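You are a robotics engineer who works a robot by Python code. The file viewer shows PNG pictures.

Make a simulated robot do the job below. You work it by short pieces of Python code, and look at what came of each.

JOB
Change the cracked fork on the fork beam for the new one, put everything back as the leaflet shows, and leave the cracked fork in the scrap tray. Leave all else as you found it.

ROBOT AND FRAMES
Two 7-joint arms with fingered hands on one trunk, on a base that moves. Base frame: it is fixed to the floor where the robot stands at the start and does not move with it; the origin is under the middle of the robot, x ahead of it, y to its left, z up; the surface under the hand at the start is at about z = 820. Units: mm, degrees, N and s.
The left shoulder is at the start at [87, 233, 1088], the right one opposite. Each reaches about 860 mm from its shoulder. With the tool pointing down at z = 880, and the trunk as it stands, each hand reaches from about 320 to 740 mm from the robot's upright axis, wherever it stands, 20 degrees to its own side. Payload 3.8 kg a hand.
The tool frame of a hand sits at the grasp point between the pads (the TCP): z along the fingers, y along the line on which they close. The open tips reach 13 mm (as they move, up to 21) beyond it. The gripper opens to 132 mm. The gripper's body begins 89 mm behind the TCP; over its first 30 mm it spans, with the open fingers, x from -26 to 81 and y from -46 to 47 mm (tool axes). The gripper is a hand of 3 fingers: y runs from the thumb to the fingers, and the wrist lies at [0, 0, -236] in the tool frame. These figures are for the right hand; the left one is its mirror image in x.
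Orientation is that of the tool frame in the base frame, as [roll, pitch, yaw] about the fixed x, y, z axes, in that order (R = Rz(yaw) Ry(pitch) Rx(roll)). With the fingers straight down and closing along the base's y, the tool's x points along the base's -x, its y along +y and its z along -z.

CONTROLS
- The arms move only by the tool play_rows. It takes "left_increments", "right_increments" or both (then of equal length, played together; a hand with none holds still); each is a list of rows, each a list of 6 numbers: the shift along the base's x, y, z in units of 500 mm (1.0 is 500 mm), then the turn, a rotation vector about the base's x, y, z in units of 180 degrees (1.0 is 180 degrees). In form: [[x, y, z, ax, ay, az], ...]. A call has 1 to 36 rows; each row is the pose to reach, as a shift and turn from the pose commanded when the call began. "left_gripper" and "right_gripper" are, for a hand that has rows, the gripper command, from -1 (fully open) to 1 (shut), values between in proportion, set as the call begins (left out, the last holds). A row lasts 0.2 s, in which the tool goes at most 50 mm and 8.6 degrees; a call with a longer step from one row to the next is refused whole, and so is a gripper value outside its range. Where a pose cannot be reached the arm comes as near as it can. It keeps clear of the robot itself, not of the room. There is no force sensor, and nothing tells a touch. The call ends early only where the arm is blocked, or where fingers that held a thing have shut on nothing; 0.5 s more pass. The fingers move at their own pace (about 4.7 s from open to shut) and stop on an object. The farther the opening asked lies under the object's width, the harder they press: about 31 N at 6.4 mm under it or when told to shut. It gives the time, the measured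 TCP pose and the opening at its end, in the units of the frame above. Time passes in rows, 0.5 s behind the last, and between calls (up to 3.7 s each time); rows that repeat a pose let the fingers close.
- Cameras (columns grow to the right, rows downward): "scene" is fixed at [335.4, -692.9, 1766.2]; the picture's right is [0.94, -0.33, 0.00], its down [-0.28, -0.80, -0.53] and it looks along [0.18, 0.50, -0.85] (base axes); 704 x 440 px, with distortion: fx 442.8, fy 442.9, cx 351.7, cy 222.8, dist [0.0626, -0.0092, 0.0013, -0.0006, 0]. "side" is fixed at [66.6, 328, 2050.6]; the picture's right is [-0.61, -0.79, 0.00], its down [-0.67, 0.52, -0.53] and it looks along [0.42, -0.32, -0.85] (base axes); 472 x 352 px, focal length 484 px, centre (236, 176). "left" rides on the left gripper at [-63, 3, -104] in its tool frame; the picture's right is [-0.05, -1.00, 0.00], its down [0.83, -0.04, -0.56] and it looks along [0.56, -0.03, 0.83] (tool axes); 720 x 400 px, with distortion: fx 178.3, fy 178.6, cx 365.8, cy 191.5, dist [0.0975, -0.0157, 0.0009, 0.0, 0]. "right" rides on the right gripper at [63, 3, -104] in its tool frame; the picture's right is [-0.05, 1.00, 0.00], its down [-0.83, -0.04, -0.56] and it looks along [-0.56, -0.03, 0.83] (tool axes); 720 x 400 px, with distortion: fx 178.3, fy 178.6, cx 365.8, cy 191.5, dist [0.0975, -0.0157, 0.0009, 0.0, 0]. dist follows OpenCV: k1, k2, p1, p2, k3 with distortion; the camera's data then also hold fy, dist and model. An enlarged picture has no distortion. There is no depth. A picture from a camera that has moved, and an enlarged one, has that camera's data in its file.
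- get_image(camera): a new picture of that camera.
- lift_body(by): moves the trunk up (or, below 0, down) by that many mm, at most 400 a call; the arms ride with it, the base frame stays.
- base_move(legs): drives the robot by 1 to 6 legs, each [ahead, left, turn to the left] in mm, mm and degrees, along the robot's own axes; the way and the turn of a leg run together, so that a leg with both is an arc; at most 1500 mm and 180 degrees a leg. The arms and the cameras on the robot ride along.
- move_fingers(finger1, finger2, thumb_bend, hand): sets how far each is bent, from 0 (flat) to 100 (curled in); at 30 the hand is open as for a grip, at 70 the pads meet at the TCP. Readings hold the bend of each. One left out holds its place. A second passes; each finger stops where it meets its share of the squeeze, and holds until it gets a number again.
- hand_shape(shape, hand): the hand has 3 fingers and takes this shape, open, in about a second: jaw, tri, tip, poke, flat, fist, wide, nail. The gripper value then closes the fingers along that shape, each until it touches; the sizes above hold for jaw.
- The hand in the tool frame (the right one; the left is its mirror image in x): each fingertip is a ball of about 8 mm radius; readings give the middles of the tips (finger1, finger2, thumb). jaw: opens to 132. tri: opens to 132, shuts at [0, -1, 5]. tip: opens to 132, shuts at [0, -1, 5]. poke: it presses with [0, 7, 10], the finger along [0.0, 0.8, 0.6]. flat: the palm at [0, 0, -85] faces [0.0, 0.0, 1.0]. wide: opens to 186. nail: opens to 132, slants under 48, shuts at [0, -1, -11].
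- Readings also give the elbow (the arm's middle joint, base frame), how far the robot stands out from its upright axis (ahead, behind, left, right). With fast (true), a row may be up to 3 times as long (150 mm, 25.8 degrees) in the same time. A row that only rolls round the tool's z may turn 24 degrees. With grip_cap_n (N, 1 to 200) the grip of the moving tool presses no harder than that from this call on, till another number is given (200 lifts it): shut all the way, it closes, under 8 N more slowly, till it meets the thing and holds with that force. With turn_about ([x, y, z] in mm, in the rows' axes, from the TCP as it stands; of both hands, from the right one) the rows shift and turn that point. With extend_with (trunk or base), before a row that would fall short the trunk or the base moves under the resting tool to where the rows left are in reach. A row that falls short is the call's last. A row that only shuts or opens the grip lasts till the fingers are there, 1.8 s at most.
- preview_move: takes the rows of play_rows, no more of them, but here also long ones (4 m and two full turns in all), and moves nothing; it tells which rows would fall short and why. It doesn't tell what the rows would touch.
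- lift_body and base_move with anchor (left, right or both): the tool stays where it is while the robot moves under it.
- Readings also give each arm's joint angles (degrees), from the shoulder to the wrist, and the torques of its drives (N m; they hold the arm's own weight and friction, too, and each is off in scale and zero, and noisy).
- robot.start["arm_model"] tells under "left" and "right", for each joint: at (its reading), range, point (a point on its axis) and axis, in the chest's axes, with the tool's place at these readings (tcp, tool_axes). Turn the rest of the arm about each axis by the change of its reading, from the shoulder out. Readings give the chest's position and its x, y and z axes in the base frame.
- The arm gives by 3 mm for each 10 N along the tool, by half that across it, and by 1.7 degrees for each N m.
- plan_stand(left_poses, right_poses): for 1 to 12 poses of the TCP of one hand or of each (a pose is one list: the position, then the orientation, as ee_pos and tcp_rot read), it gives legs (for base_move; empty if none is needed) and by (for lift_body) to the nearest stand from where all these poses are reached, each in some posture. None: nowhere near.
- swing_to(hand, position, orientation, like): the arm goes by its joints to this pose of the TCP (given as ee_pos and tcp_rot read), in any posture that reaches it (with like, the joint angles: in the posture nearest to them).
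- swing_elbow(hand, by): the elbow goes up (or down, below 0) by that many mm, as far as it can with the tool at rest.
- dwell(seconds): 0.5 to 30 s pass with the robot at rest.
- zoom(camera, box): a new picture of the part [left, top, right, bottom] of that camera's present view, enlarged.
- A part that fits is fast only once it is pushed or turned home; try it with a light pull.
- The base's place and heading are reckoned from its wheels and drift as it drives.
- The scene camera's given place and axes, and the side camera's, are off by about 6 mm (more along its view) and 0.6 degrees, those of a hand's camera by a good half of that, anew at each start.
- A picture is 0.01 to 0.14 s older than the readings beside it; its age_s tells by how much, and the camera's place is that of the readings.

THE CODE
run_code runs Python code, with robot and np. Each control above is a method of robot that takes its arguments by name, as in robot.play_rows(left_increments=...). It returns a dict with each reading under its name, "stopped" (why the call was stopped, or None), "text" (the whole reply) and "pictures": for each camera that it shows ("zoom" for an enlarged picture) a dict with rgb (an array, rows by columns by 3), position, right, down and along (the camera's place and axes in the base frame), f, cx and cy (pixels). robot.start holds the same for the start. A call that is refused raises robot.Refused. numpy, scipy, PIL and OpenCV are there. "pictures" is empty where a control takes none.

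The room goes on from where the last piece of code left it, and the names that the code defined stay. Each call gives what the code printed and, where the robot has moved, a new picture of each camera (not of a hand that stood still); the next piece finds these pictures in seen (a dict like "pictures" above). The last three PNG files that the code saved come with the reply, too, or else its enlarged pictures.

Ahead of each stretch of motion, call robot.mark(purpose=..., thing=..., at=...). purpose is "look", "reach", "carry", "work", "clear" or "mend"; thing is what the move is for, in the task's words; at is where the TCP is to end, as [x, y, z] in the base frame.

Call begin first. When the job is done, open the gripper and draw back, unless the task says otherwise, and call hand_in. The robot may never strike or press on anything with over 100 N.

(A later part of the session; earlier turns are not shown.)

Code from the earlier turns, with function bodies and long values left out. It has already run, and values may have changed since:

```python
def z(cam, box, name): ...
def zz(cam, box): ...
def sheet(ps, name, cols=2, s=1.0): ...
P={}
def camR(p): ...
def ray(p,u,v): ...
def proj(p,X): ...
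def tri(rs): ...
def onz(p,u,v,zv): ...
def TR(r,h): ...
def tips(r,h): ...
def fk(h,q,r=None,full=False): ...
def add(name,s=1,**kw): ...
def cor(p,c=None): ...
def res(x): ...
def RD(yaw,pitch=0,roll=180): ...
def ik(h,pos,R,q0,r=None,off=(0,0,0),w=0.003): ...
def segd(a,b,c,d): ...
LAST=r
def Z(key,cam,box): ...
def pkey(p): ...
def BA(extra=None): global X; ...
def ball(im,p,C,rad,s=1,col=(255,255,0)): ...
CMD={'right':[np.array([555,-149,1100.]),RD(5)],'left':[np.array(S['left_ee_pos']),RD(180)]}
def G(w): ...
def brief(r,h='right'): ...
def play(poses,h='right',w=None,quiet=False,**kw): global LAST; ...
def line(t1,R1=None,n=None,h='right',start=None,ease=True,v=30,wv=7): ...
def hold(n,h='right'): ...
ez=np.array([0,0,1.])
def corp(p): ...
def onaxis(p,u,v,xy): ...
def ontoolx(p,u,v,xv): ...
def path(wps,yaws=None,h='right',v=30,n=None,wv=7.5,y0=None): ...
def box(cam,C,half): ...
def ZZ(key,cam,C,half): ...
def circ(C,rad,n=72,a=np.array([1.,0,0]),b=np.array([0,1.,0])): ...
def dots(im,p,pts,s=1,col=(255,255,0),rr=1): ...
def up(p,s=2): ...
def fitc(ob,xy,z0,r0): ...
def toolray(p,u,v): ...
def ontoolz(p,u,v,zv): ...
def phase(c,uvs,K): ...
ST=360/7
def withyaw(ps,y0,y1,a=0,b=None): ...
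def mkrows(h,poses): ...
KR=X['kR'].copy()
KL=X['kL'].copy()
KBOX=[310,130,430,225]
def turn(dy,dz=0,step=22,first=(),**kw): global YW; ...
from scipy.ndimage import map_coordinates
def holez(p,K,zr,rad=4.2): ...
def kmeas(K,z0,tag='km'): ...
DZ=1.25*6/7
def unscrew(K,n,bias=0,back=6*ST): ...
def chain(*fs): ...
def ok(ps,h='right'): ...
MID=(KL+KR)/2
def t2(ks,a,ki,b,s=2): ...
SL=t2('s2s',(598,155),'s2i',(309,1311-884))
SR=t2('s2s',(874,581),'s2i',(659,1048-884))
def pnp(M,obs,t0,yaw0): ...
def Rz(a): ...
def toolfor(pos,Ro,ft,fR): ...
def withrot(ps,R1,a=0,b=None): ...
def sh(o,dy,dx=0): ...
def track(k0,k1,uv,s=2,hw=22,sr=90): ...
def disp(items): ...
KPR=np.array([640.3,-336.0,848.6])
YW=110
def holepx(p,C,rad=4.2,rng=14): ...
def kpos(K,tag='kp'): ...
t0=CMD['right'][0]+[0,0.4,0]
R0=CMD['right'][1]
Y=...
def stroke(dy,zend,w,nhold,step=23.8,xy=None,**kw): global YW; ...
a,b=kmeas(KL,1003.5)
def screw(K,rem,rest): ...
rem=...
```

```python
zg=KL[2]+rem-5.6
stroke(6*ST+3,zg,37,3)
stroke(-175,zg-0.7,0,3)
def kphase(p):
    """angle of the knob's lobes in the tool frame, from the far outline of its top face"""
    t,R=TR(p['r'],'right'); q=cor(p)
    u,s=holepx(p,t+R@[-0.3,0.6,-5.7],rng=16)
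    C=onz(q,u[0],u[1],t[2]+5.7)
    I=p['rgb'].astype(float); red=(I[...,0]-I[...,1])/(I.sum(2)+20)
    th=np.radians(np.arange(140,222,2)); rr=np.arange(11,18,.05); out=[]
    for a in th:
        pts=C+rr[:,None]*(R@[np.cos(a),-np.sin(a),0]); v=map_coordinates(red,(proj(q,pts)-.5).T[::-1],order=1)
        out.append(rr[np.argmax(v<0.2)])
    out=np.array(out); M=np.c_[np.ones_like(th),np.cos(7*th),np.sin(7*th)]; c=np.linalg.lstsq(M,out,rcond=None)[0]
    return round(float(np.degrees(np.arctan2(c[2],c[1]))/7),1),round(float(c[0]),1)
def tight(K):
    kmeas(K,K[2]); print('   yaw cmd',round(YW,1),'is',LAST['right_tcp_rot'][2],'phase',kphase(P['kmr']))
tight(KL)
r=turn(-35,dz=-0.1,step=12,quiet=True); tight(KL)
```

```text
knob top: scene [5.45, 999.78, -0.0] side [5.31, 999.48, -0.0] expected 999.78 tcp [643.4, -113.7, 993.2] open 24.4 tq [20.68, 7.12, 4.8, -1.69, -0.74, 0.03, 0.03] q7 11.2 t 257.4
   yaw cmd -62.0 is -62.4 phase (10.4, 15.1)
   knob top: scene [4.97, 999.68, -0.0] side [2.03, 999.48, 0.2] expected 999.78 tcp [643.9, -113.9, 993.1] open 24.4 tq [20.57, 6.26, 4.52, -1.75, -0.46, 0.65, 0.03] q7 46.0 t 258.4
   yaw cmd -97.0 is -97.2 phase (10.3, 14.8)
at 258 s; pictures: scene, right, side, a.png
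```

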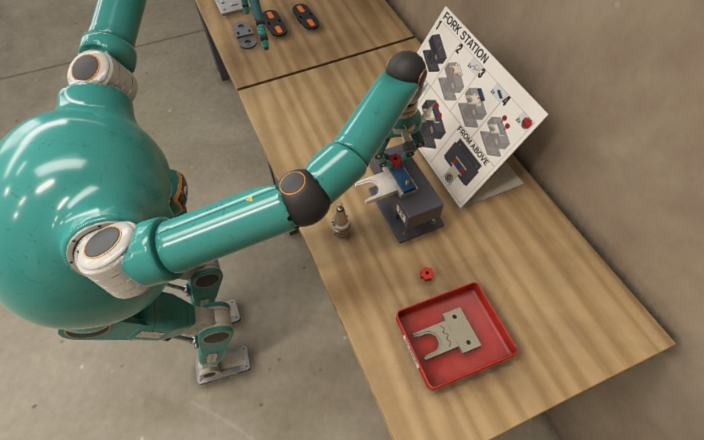

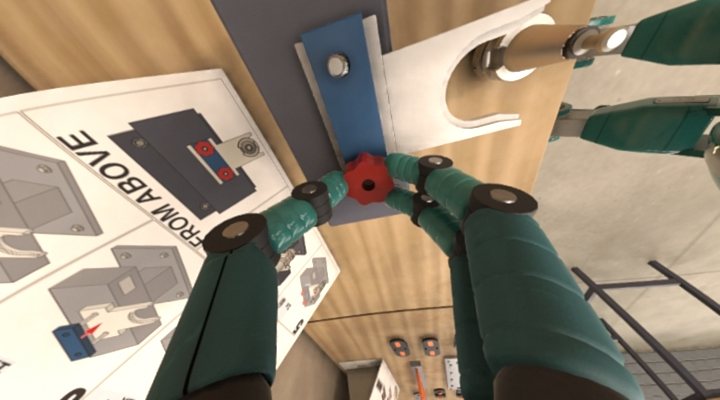

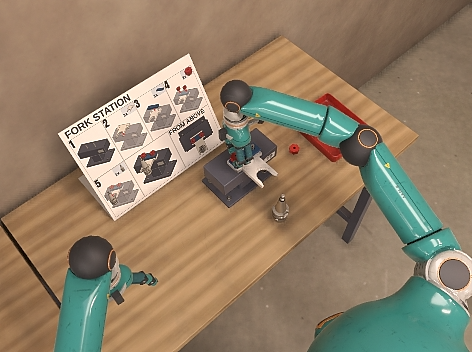

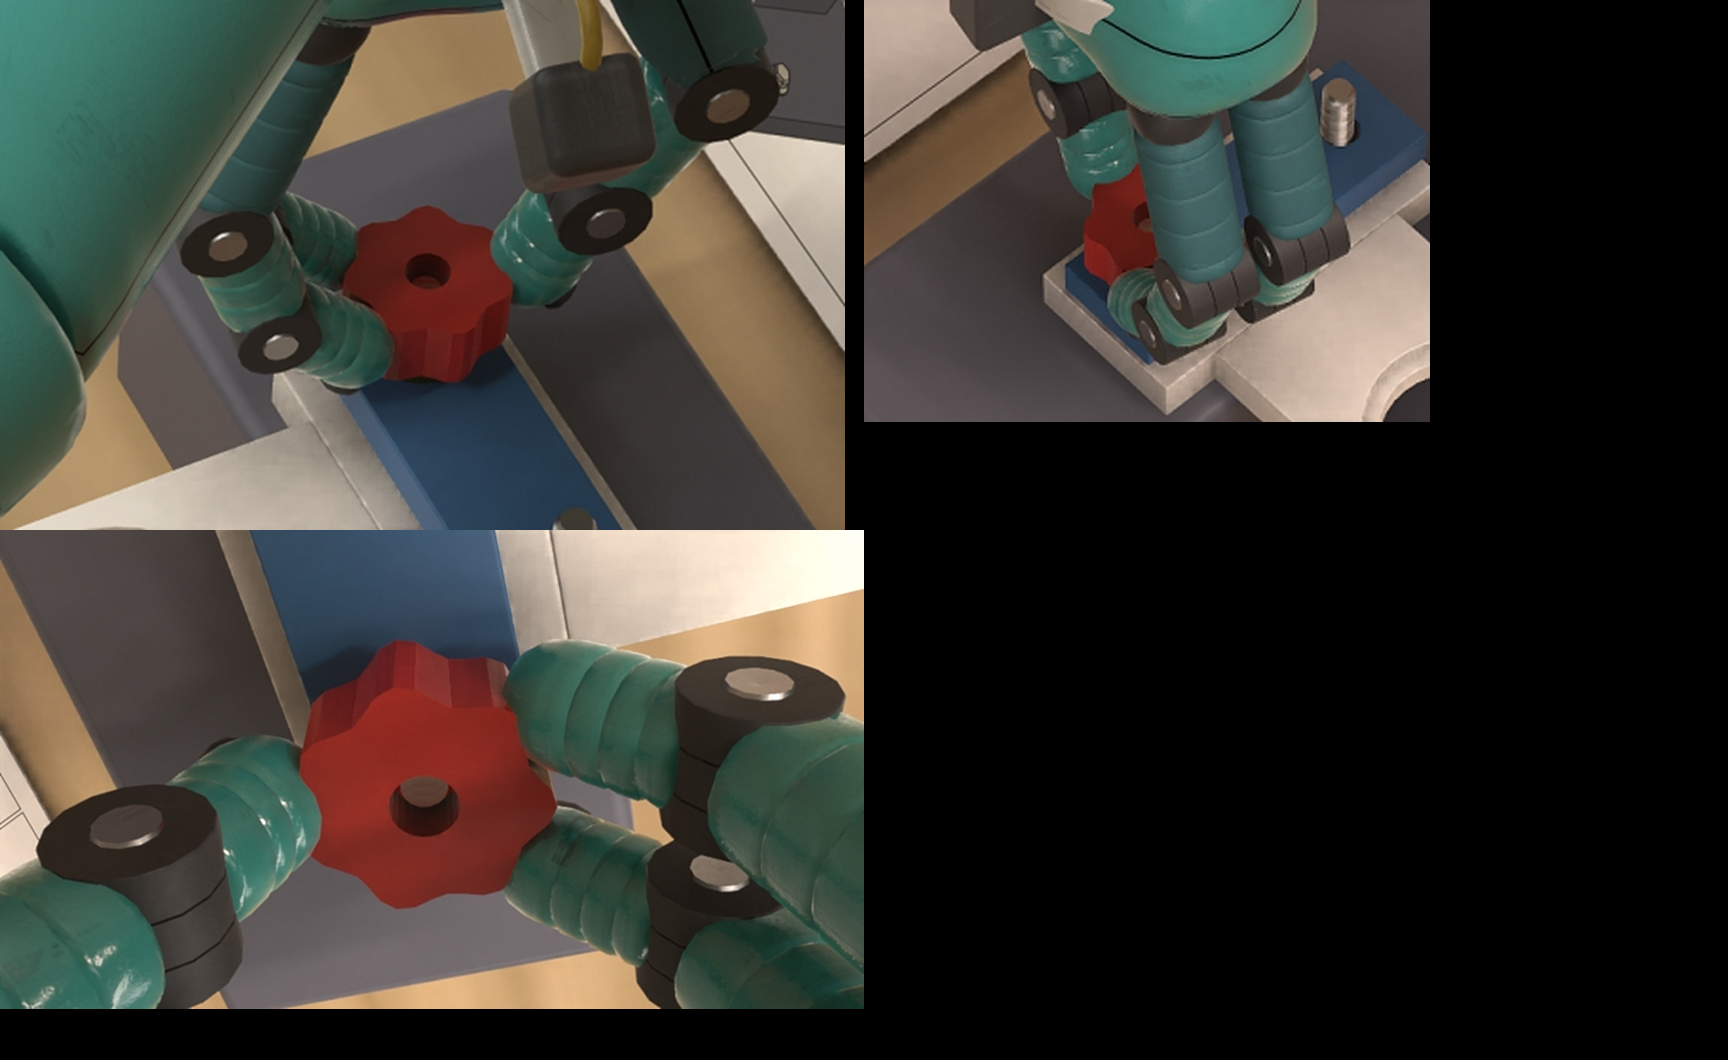

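```python
def tighten(K,step=12,nmax=7):
    p0=kphase(P['kmr'])[0]
    for i in range(nmax):
        r=turn(-step,step=6,quiet=True); tight(K)
        ph=kphase(P['kmr'])[0]
        if abs(r['right_joint torques'][6])>0.3 or abs(ph-p0)>4: break
tighten(KL); brief(LAST)
```

```text
knob top: scene [5.02, 999.58, -0.0] side [0.67, 997.38, -0.8] expected 999.78 tcp [643.5, -113.5, 993.7] open 24.4 tq [20.57, 6.75, 4.71, -1.54, -0.4, 0.51, 0.02] q7 57.7 t 259.1
   yaw cmd -109.0 is -109.1 phase (10.3, 14.6)
   knob top: scene [5.28, 999.58, -0.0] side [2.77, 999.48, -0.2] expected 999.78 tcp [643.7, -113.6, 993.6] open 24.4 tq [20.64, 6.93, 4.77, -1.59, -0.36, 0.51, 0.08] q7 69.7 t 259.8
   yaw cmd -121.0 is -121.1 phase (10.6, 14.8)
   knob top: scene [5.83, 999.48, -0.0] side [1.89, 996.28, -0.8] expected 999.78 tcp [643.7, -113.9, 993.6] open 24.4 tq [20.19, 6.33, 4.9, -1.25, -0.08, 0.96, 0.09] q7 81.3 t 260.6
   yaw cmd -133.0 is -133.0 phase (10.6, 14.9)
   knob top: scene [5.98, 999.48, -0.0] side [0.8, 998.48, -1.0] expected 999.78 tcp [643.8, -114.0, 993.6] open 24.4 tq [20.8, 4.42, 5.1, -1.39, 0.23, 0.48, 0.06] q7 93.1 t 261.4
   yaw cmd -145.0 is -144.9 phase (11.0, 14.9)
   knob top: scene [6.04, 999.48, -0.0] side [3.38, 999.18, -0.2] expected 999.78 tcp [643.9, -113.8, 993.9] open 24.7 tq [20.41, 4.62, 5.46, -1.39, 0.65, 0.38, 0.15] q7 104.9 t 262.2
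   yaw cmd -157.0 is -156.9 phase (11.7, 14.8)
   knob top: scene [6.06, 999.48, -0.0] side [6.47, 999.18, -0.0] expected 999.78 tcp [643.9, -114.1, 993.8] open 24.7 tq [20.88, 4.65, 5.37, -0.92, 0.6, 0.28, 0.19] q7 116.7 t 262.9
   yaw cmd -169.0 is -168.9 phase (12.6, 15.0)
   knob top: scene [6.1, 999.48, -0.0] side [6.34, 999.18, -0.0] expected 999.78 tcp [642.4, -114.1, 993.6] open 24.7 tq [20.1, 4.51, 5.92, -1.24, 0.52, 0.37, 0.29] q7 128.3 t 263.6
   yaw cmd -181.0 is 179.5 phase (14.0, 15.0)
t 263.6 stop None pos [642.4, -114.1, 993.6] cmd [ 642.2 -113.2  994.1] rot [179.9, -0.1, 179.5] open 24.7
  tips [[12.3, 18.1, 4.9], [-12.2, 17.0, 4.8], [-0.2, -19.7, 3.1]] q [131.2, 41.2, -87.2, 50.5, -71.9, 96.9, 128.3] 
  tq [20.1, 4.51, 5.92, -1.24, 0.52, 0.37, 0.29] chest [41.4, -0.5, 1074.4] base [-4.3, -0.9, -0.1]
   right joints allow a turn about the tool's z of [40.0, -300.0]
at 264 s; pictures: scene, right, side, a.png
```

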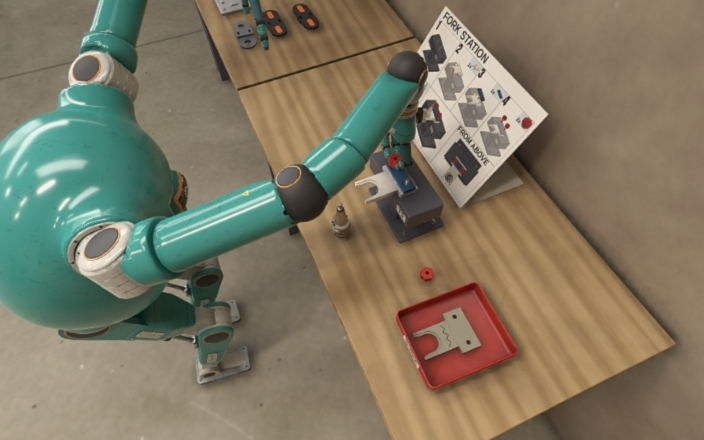

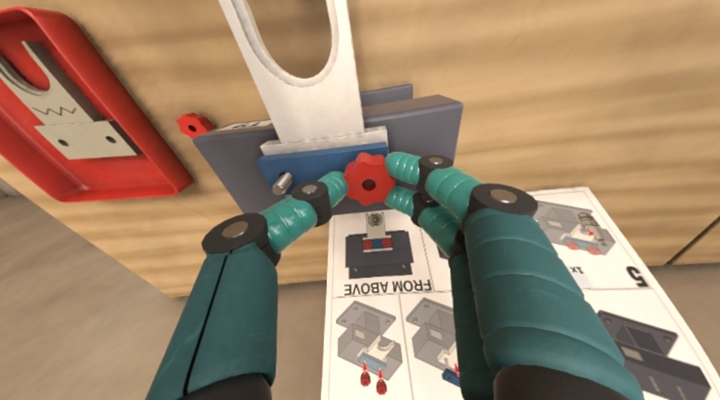

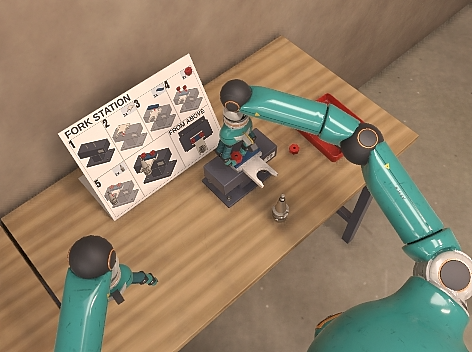

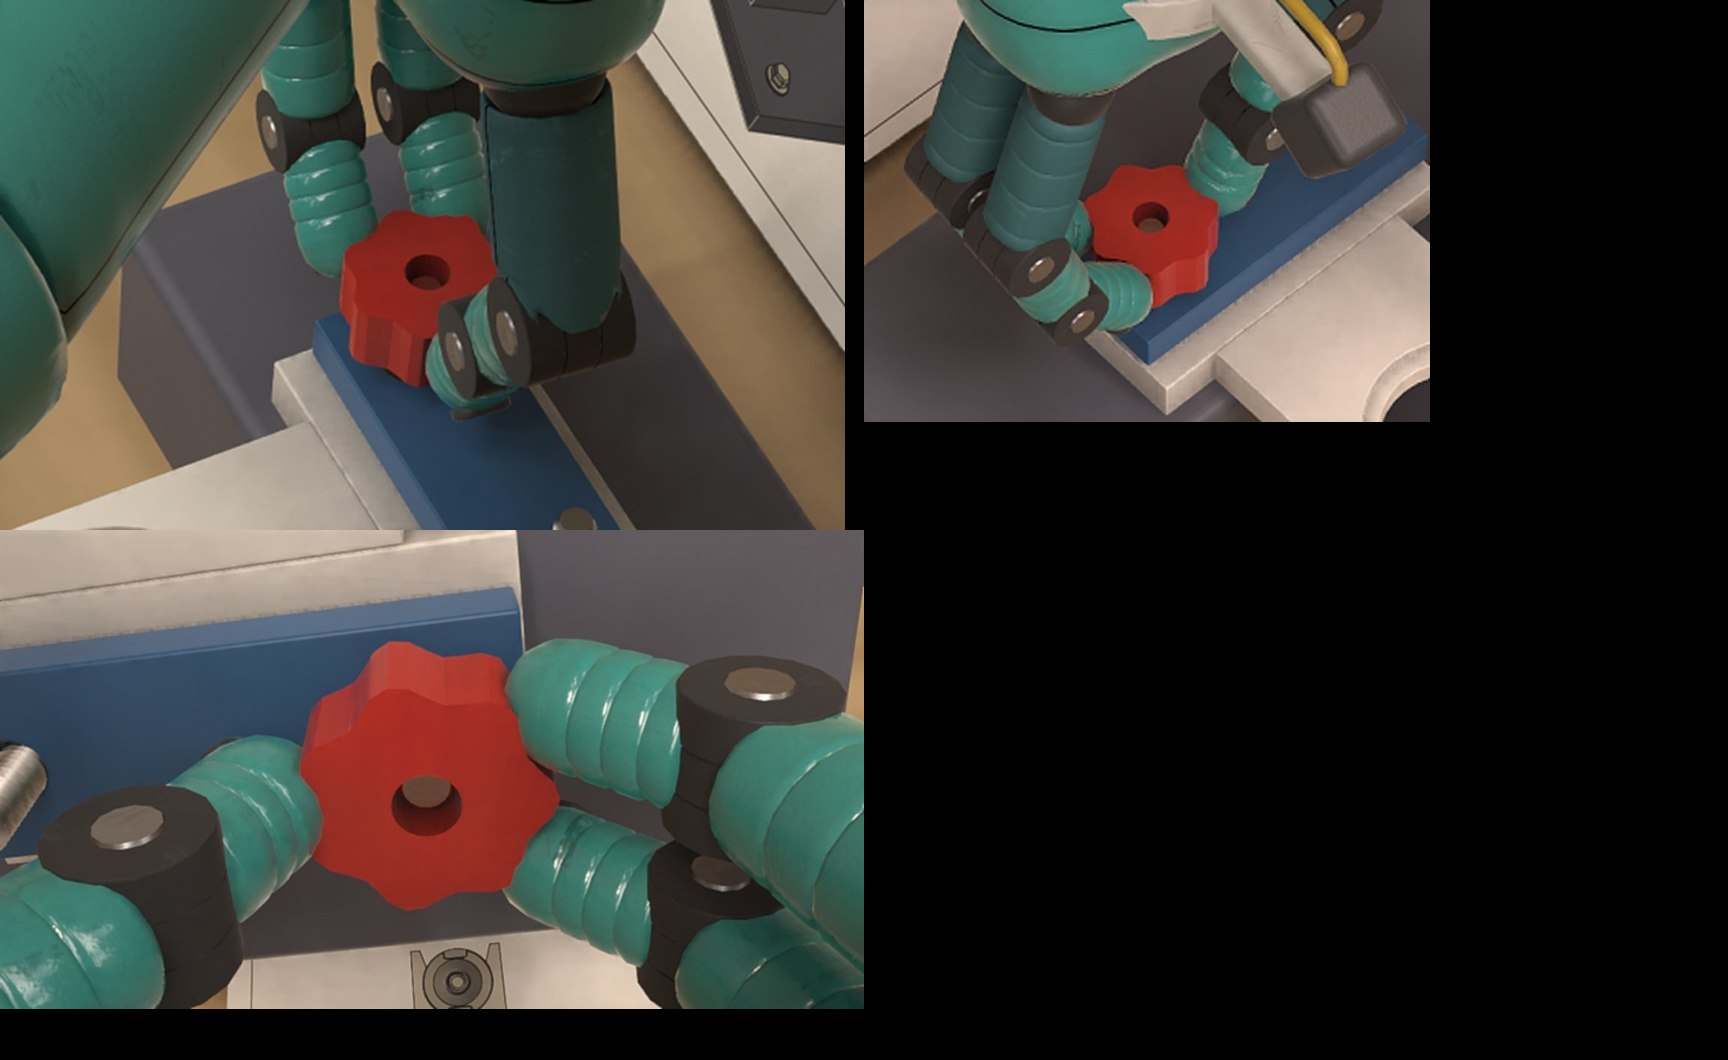

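```python
r=turn(-14,step=7,quiet=True); tight(KL); brief(LAST)
```

```text
knob top: scene [3.52, 999.38, 0.4] side [6.29, 999.08, -0.0] expected 999.78 tcp [641.9, -114.3, 993.6] open 24.7 tq [20.91, 4.85, 5.36, -1.14, 0.63, 0.22, 0.4] q7 142.2 t 264.3
   yaw cmd -195.0 is 165.5 phase (16.2, 14.9)
t 264.3 stop None pos [641.9, -114.3, 993.6] cmd [ 642.2 -113.2  994.1] rot [179.7, -0.2, 165.5] open 24.7
  tips [[12.3, 18.1, 4.9], [-11.4, 18.6, 4.6], [-0.2, -19.7, 3.1]] q [131.5, 41.4, -87.9, 50.8, -71.1, 96.4, 142.2] 
  tq [20.91, 4.85, 5.36, -1.14, 0.63, 0.22, 0.4] chest [41.3, -0.6, 1074.4] base [-4.3, -0.9, -0.1]
   right joints allow a turn about the tool's z of [30.0, -310.0]
at 264 s; pictures: scene, right, side, a.png
```

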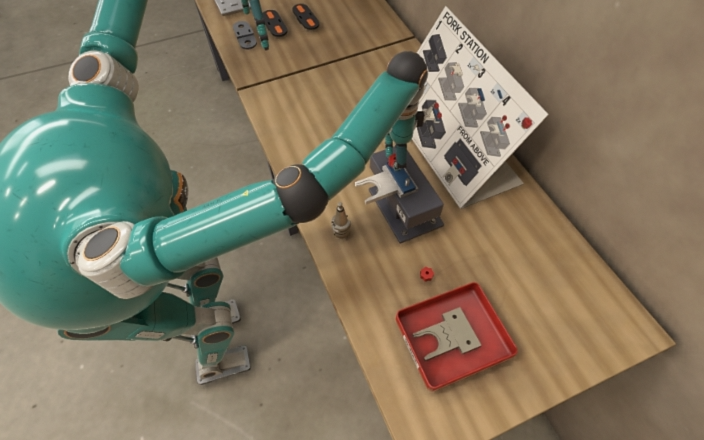

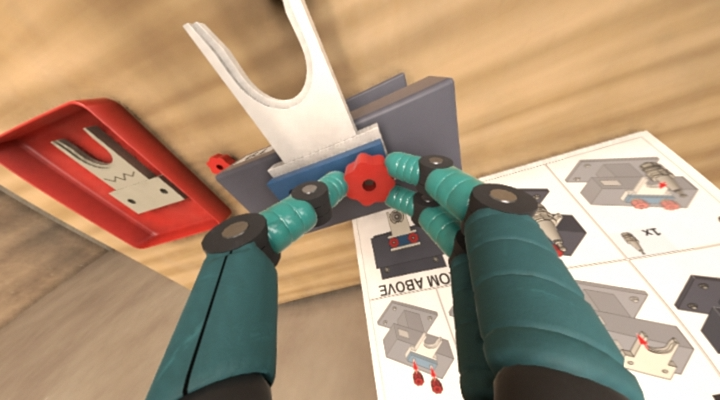

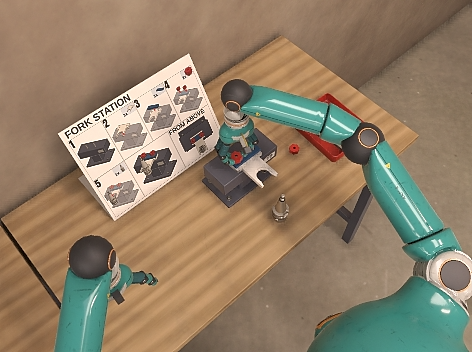

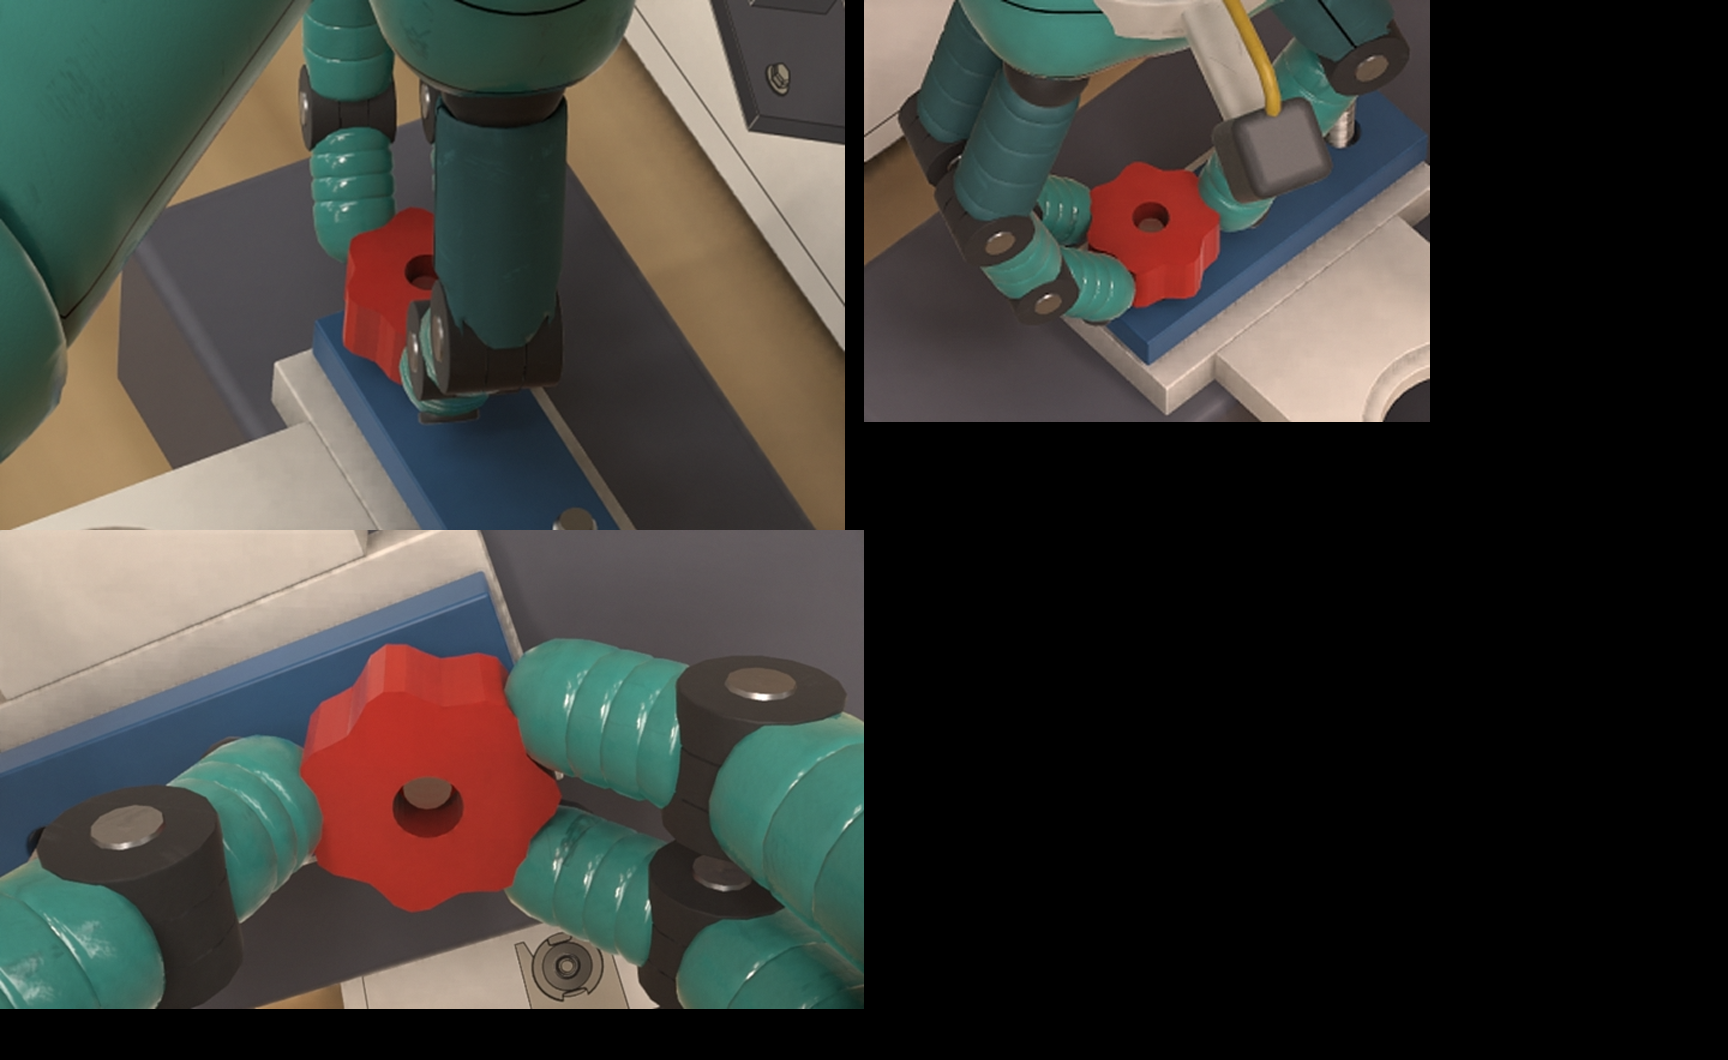

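```python
robot.mark(purpose='clear',thing='left knob',at=[642.,-113.,1022.])
t0=CMD['right'][0]
r=play(hold(3)+line(t0+ez*28,n=3),w=39)
ZZ('q5s','scene',[603,-337,848],60); ZZ('q5i','side',[603,-337,848],60)
ha,hb=holez(P['q5s'],KPR,(845,852)),holez(P['q5i'],KPR,(845,852)); print(ha,hb); assert ha[0]>5
robot.mark(purpose='reach',thing='right knob',at=[639.5,-336.,842.])
ps=withyaw(path([[642,-170,1030],[640,-305,1000],[639.5,-336,930],[639.5,-336,866]],n=17),YW,72,0,15)
ok(ps); r=play(ps,fast=True); YW=72
sheet([Z('q6','right',KBOX),ZZ('q6s','scene',MID-ez*15,55),ZZ('q6i','side',MID-ez*15,55)],'a.png',2,1.3)
```

```text
t 266.8 stop None pos [642.2, -112.3, 1022.0] cmd [ 642.2 -113.2 1022.1] rot [179.8, -0.3, 165.0] open 40.0
  tips [[11.8, 26.9, 4.6], [-11.7, 28.0, 5.8], [0.2, -28.2, 3.8]] q [133.9, 40.0, -87.5, 46.5, -70.7, 99.7, 140.9] 
  tq [19.1, 4.11, 4.39, -1.35, 0.0, 0.05, -0.03] chest [40.9, -0.4, 1074.4] base [-4.3, -0.9, -0.1]
   right joints allow a turn about the tool's z of [30.0, -310.0]
[6.77, 848.6, -0.2] [6.69, 848.0, 0.2]
t 270.7 stop None pos [639.3, -336.1, 866.1] cmd [ 639.5 -336.   866. ] rot [-180.0, 0.2, 72.2] open 40.0
  tips [[11.8, 26.9, 4.6], [-11.7, 28.0, 5.8], [0.2, -28.2, 3.8]] q [108.7, 64.6, -78.1, 62.1, -83.1, 88.3, -140.3] 
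  tq [16.37, 5.96, 5.63, -0.56, 0.04, -0.02, 0.03] chest [40.7, 1.0, 1076.1] base [-4.3, -0.9, -0.1]
   right joints allow a turn about the tool's z of [310.0, -30.0]
at 271 s; pictures: scene, right, side, a.png
```

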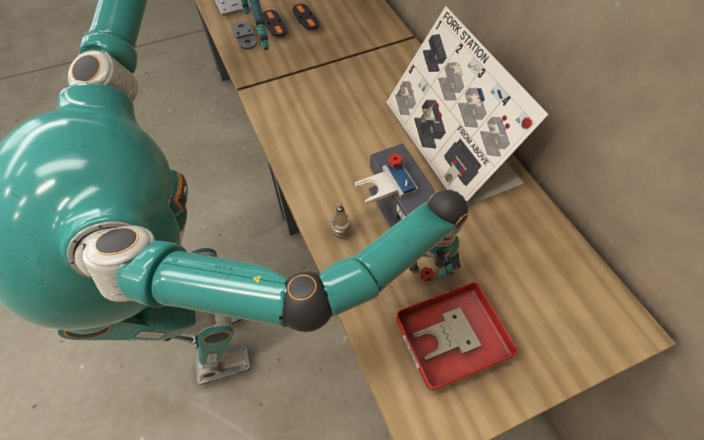

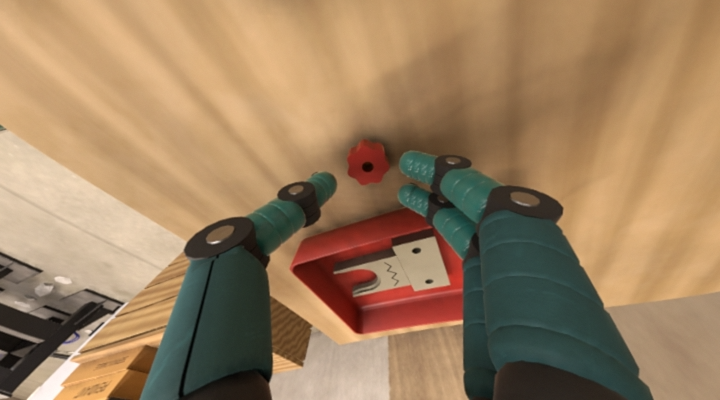

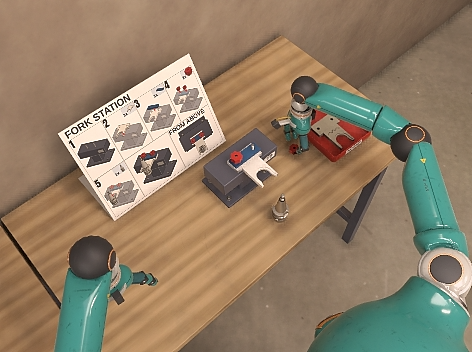

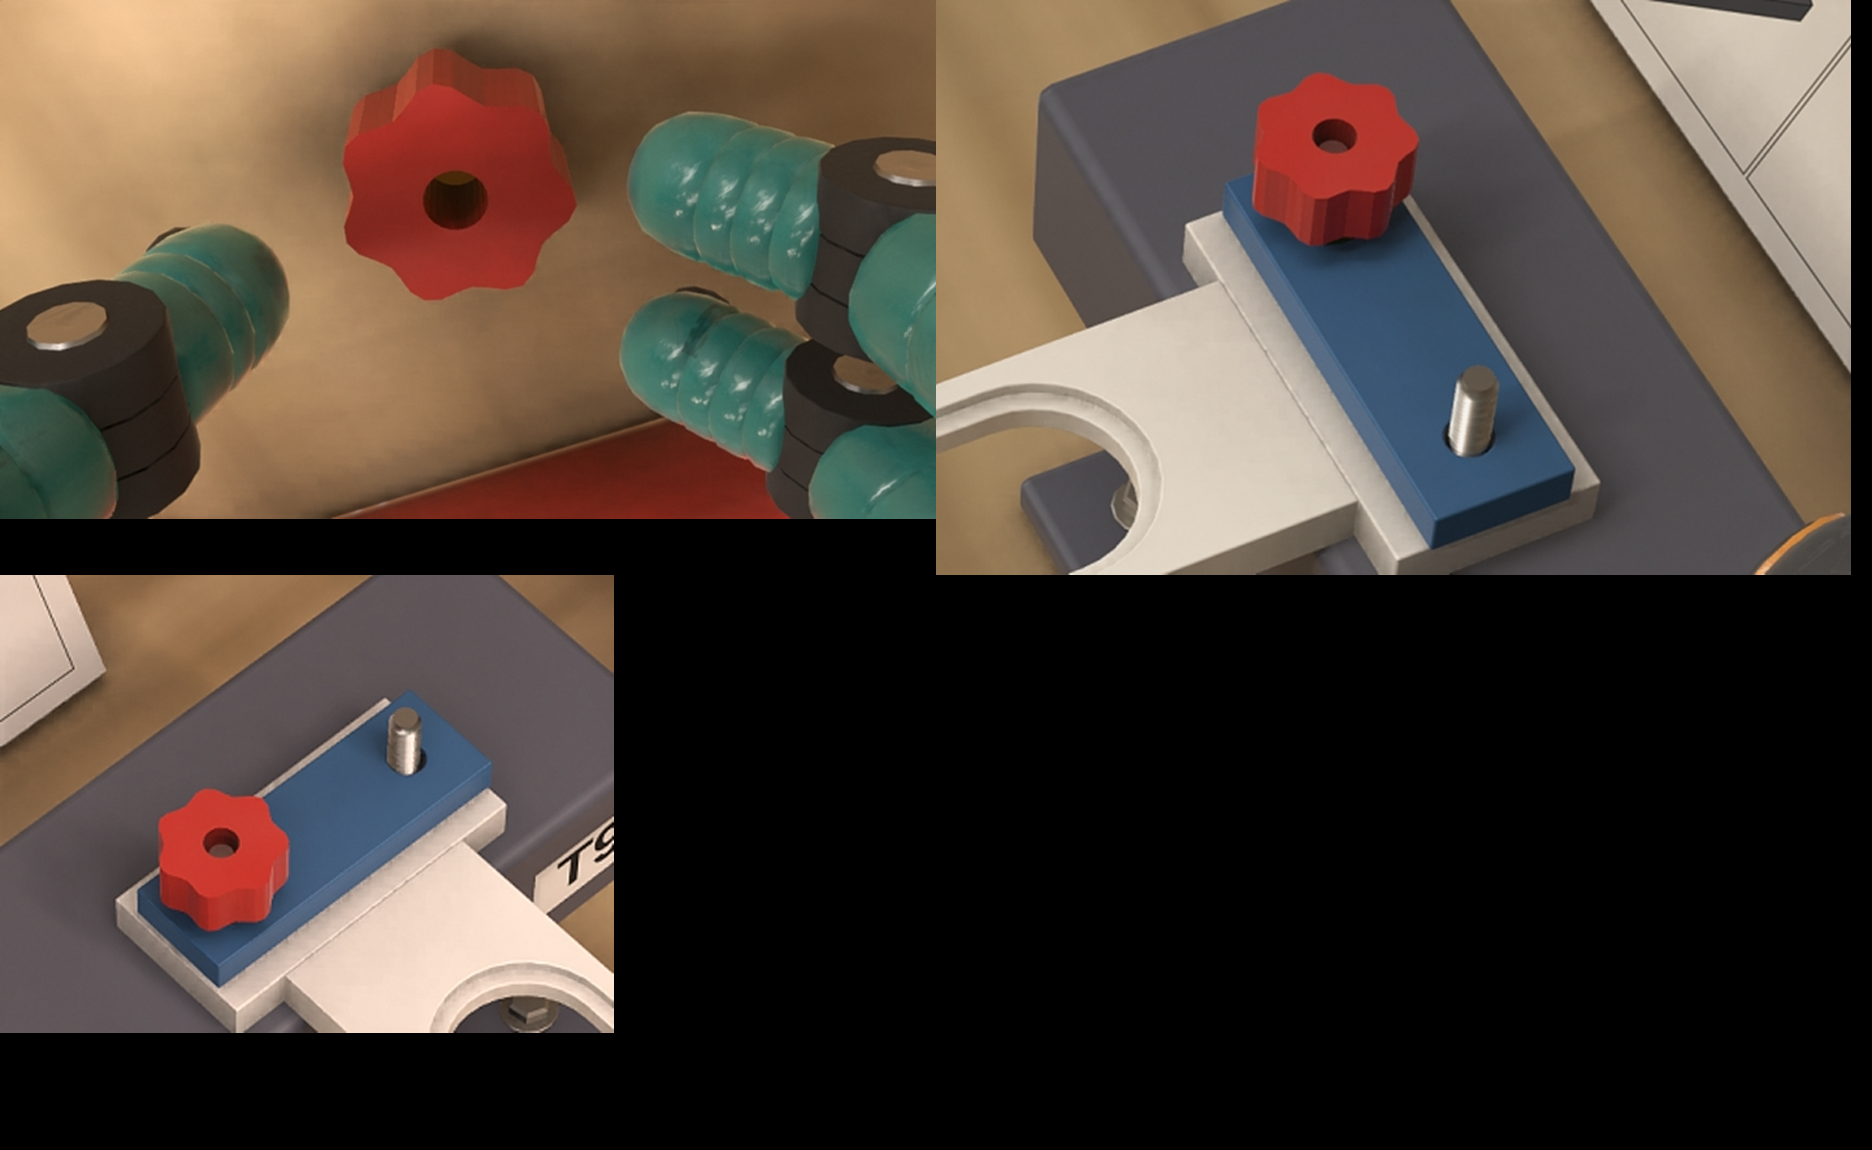

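```python
play(line([639.5,-336,842],n=3))
r=play(hold(4),w=0,grip_cap_n=20)
assert 20<r['right_opening']<28
KH=np.r_[KR[:2]+[-0.8,-0.5],1014.6]
robot.mark(purpose='carry',thing='right star knob',at=[float(v) for v in KH])
ps=withyaw(path([[640,-336,900],[642,-310,1000],[646,-205,1036],KH+ez*14,KH],n=17),YW,106,2,15); ok(ps)
play(ps); YW=106
Y=kpos(KR)
```

```text
t 271.5 stop None pos [639.0, -336.1, 841.5] cmd [ 639.5 -336.   842. ] rot [-179.9, 0.2, 72.1] open 40.0
  tips [[11.8, 26.9, 4.6], [-11.7, 28.0, 5.8], [0.2, -28.2, 3.8]] q [106.5, 63.9, -78.2, 62.2, -83.7, 85.9, -140.1] 
  tq [16.66, 6.32, 5.84, -0.5, -0.08, -0.07, -0.07] chest [40.7, 1.0, 1076.1] base [-4.3, -0.9, -0.1]
   right joints allow a turn about the tool's z of [310.0, -30.0]
t 273.3 stop None pos [638.9, -336.4, 841.1] cmd [ 639.5 -336.   842. ] rot [-180.0, 0.2, 72.1] open 23.1
  tips [[12.5, 20.4, 5.5], [-11.9, 18.7, 6.0], [0.0, -20.4, 4.1]] q [106.4, 64.0, -78.2, 62.2, -83.7, 85.9, -140.1] 
  tq [16.41, 6.09, 5.55, -0.46, 0.07, 0.0, -0.04] chest [40.6, 1.0, 1076.1] base [-4.3, -0.9, -0.1]
   right joints allow a turn about the tool's z of [310.0, -30.0]
t 277.1 stop None pos [646.8, -173.9, 1015.1] cmd [ 646.2 -173.4 1014.6] rot [180.0, -0.2, 105.8] open 23.1
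  tips [[12.5, 20.4, 5.5], [-11.9, 18.7, 6.0], [0.0, -20.4, 4.1]] q [126.0, 46.7, -73.1, 50.7, -82.9, 104.6, -162.5] 
  tq [19.31, 3.72, 5.09, -0.52, 0.01, -0.02, -0.02] chest [40.7, 0.9, 1076.1] base [-4.3, -0.9, -0.1]
   right joints allow a turn about the tool's z of [340.0, -10.0]
knob top [ 648.2 -173.2 1020.4] off [ 1.2 -0.4 20.7] [0.1, 0.1] 5.5 5.7
at 277 s; pictures: scene, right, side, a.png
```

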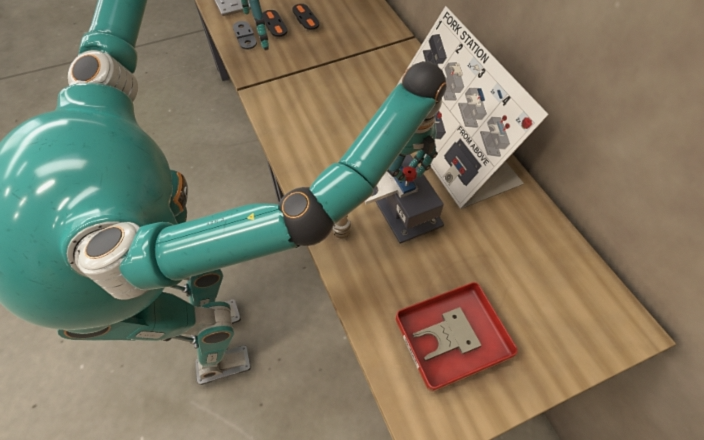

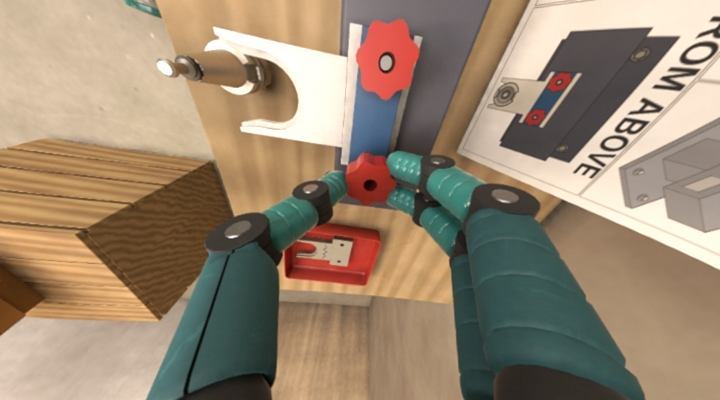

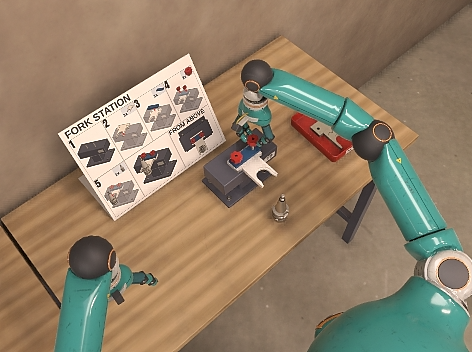

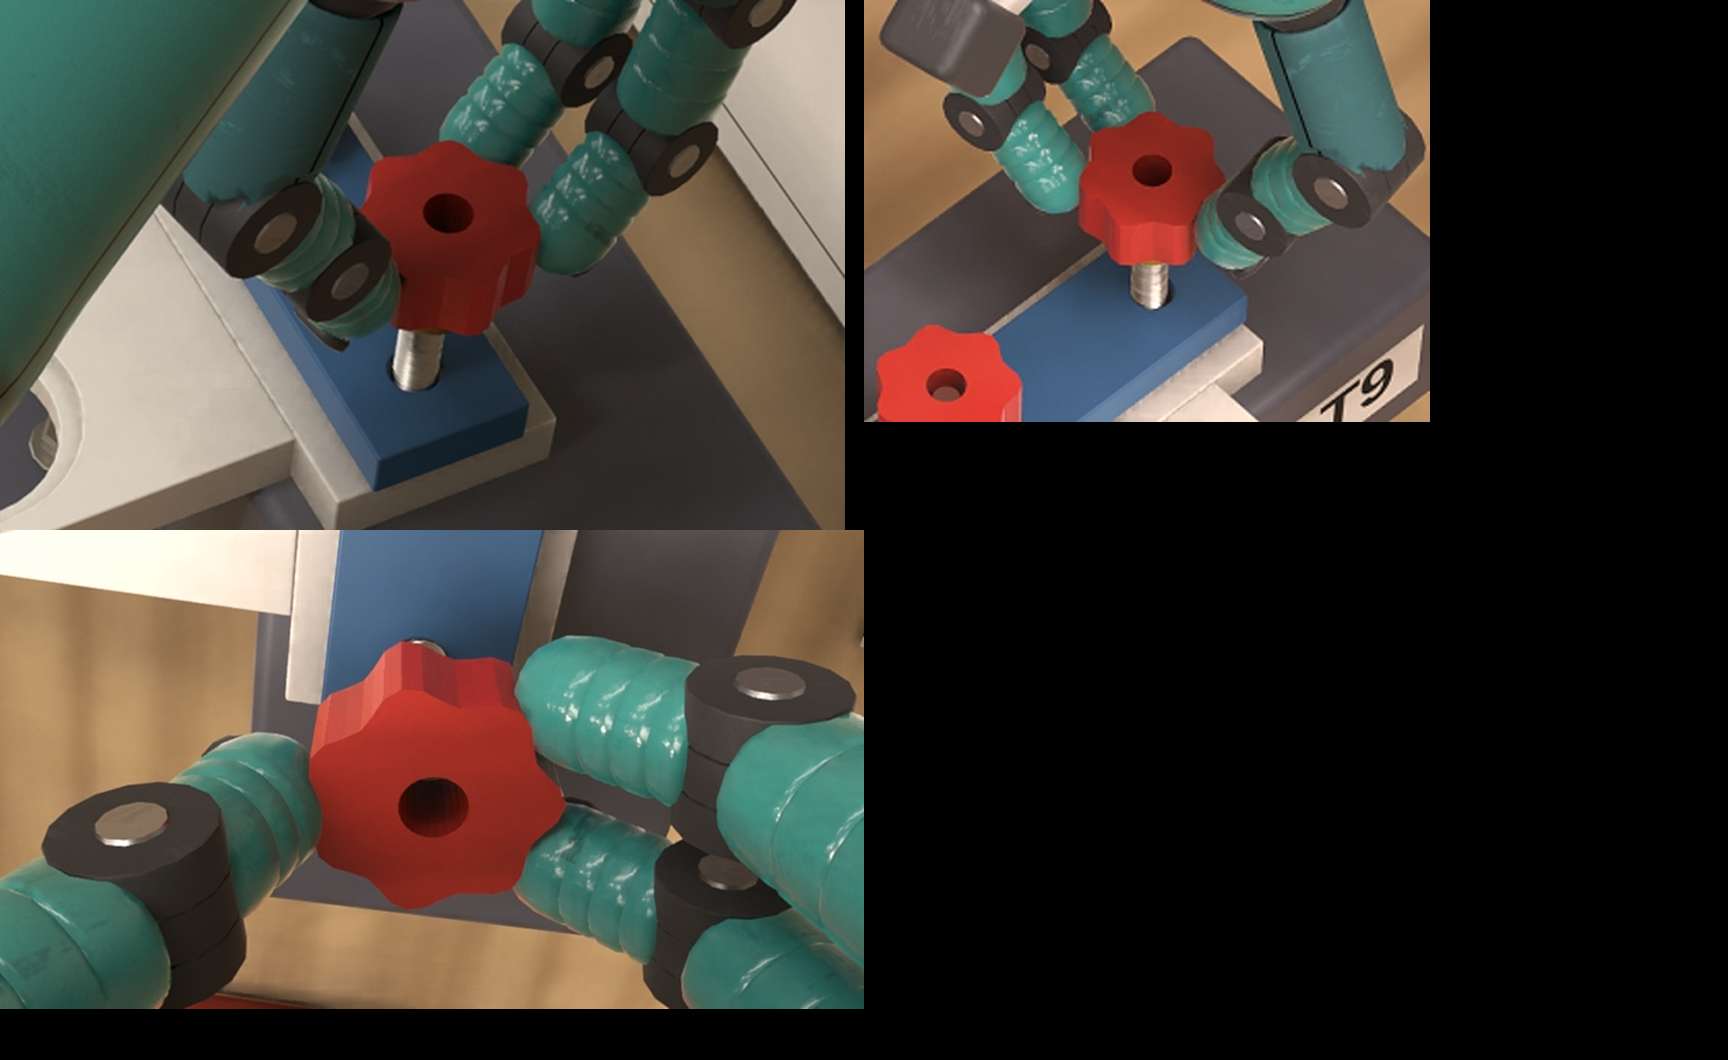

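```python
c=CMD['right'][0].copy(); c[:2]+=SR[0][:2]-Y[:2]; c[2]-=Y[2]-22.3-995.8
print(c)
R=CMD['right'][1]
robot.mark(purpose='carry',thing='right star knob',at=[float(c[0]),float(c[1]),float(c[2]-13.8)])
play([(c+ez*0.8,R),(c,R)]+[(c-ez*k,R) for k in (1,3,5)])
Y=kpos(KR); KC=c
```

```text
[ 645.1 -173.1 1012.3]
t 278.4 stop None pos [645.9, -174.1, 1007.2] cmd [ 645.1 -173.1 1007.3] rot [180.0, -0.2, 105.8] open 23.1
  tips [[12.5, 20.4, 5.5], [-11.9, 18.7, 6.0], [0.0, -20.4, 4.1]] q [125.2, 47.0, -73.0, 52.1, -82.9, 103.9, -161.7] 
  tq [18.58, 5.06, 5.11, -0.18, 0.0, -0.05, -0.03] chest [40.7, 1.0, 1076.1] base [-4.3, -0.9, -0.1]
   right joints allow a turn about the tool's z of [340.0, -10.0]
knob top [ 647.6 -172.3 1012.8] off [ 0.6  0.5 13. ] [0.1, 0.1] 5.5 5.6
at 278 s; pictures: scene, right, side, a.png
```

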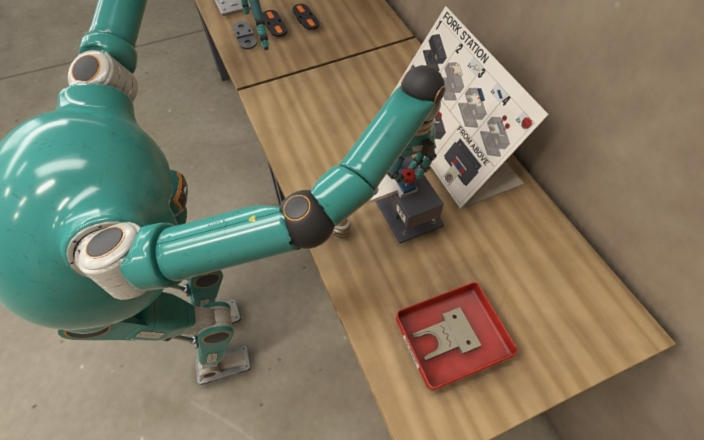

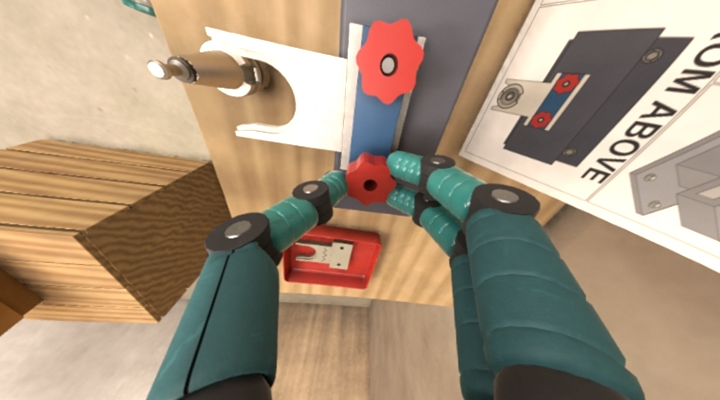

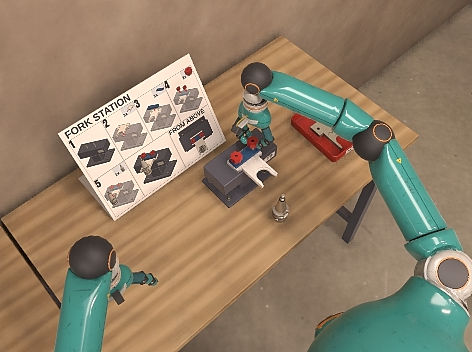

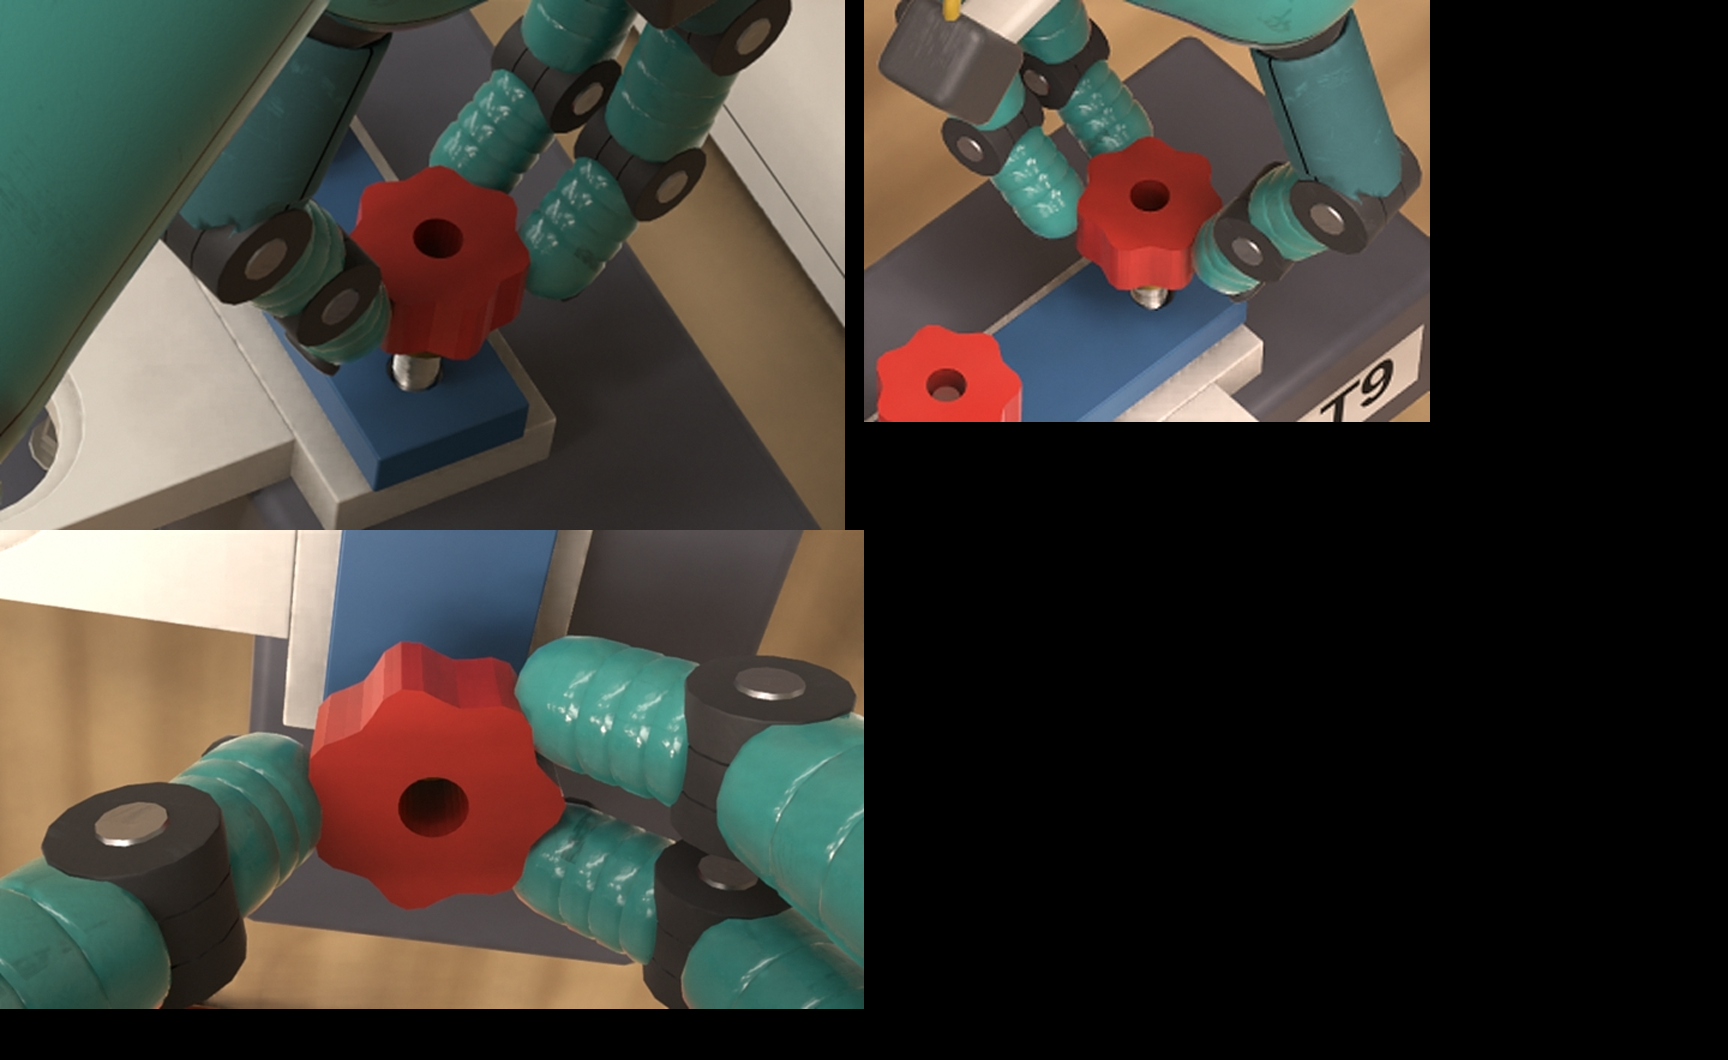

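```python
c=KC+[-0.3,-0.3,0]
play([(c-ez*k,R) for k in (8,11,13.8)])
Y=kpos(KR)
```

```text
t 279.5 stop None pos [646.2, -174.0, 999.9] cmd [ 644.8 -173.4  998.5] rot [179.9, -0.1, 105.9] open 23.3
  tips [[12.2, 18.3, 4.7], [-11.9, 18.7, 6.0], [0.0, -20.4, 4.1]] q [124.3, 47.6, -73.0, 53.6, -83.1, 103.0, -161.0] 
  tq [17.69, 3.82, 5.24, 0.37, 0.5, 0.03, -0.04] chest [40.7, 0.8, 1076.2] base [-4.3, -0.9, -0.1]
   right joints allow a turn about the tool's z of [330.0, -10.0]
knob top [ 647.  -172.9 1004.7] off [0.  0.  4.9] [0.0, 0.0] 6.1 5.9
at 279 s; pictures: scene, right, side, a.png
```

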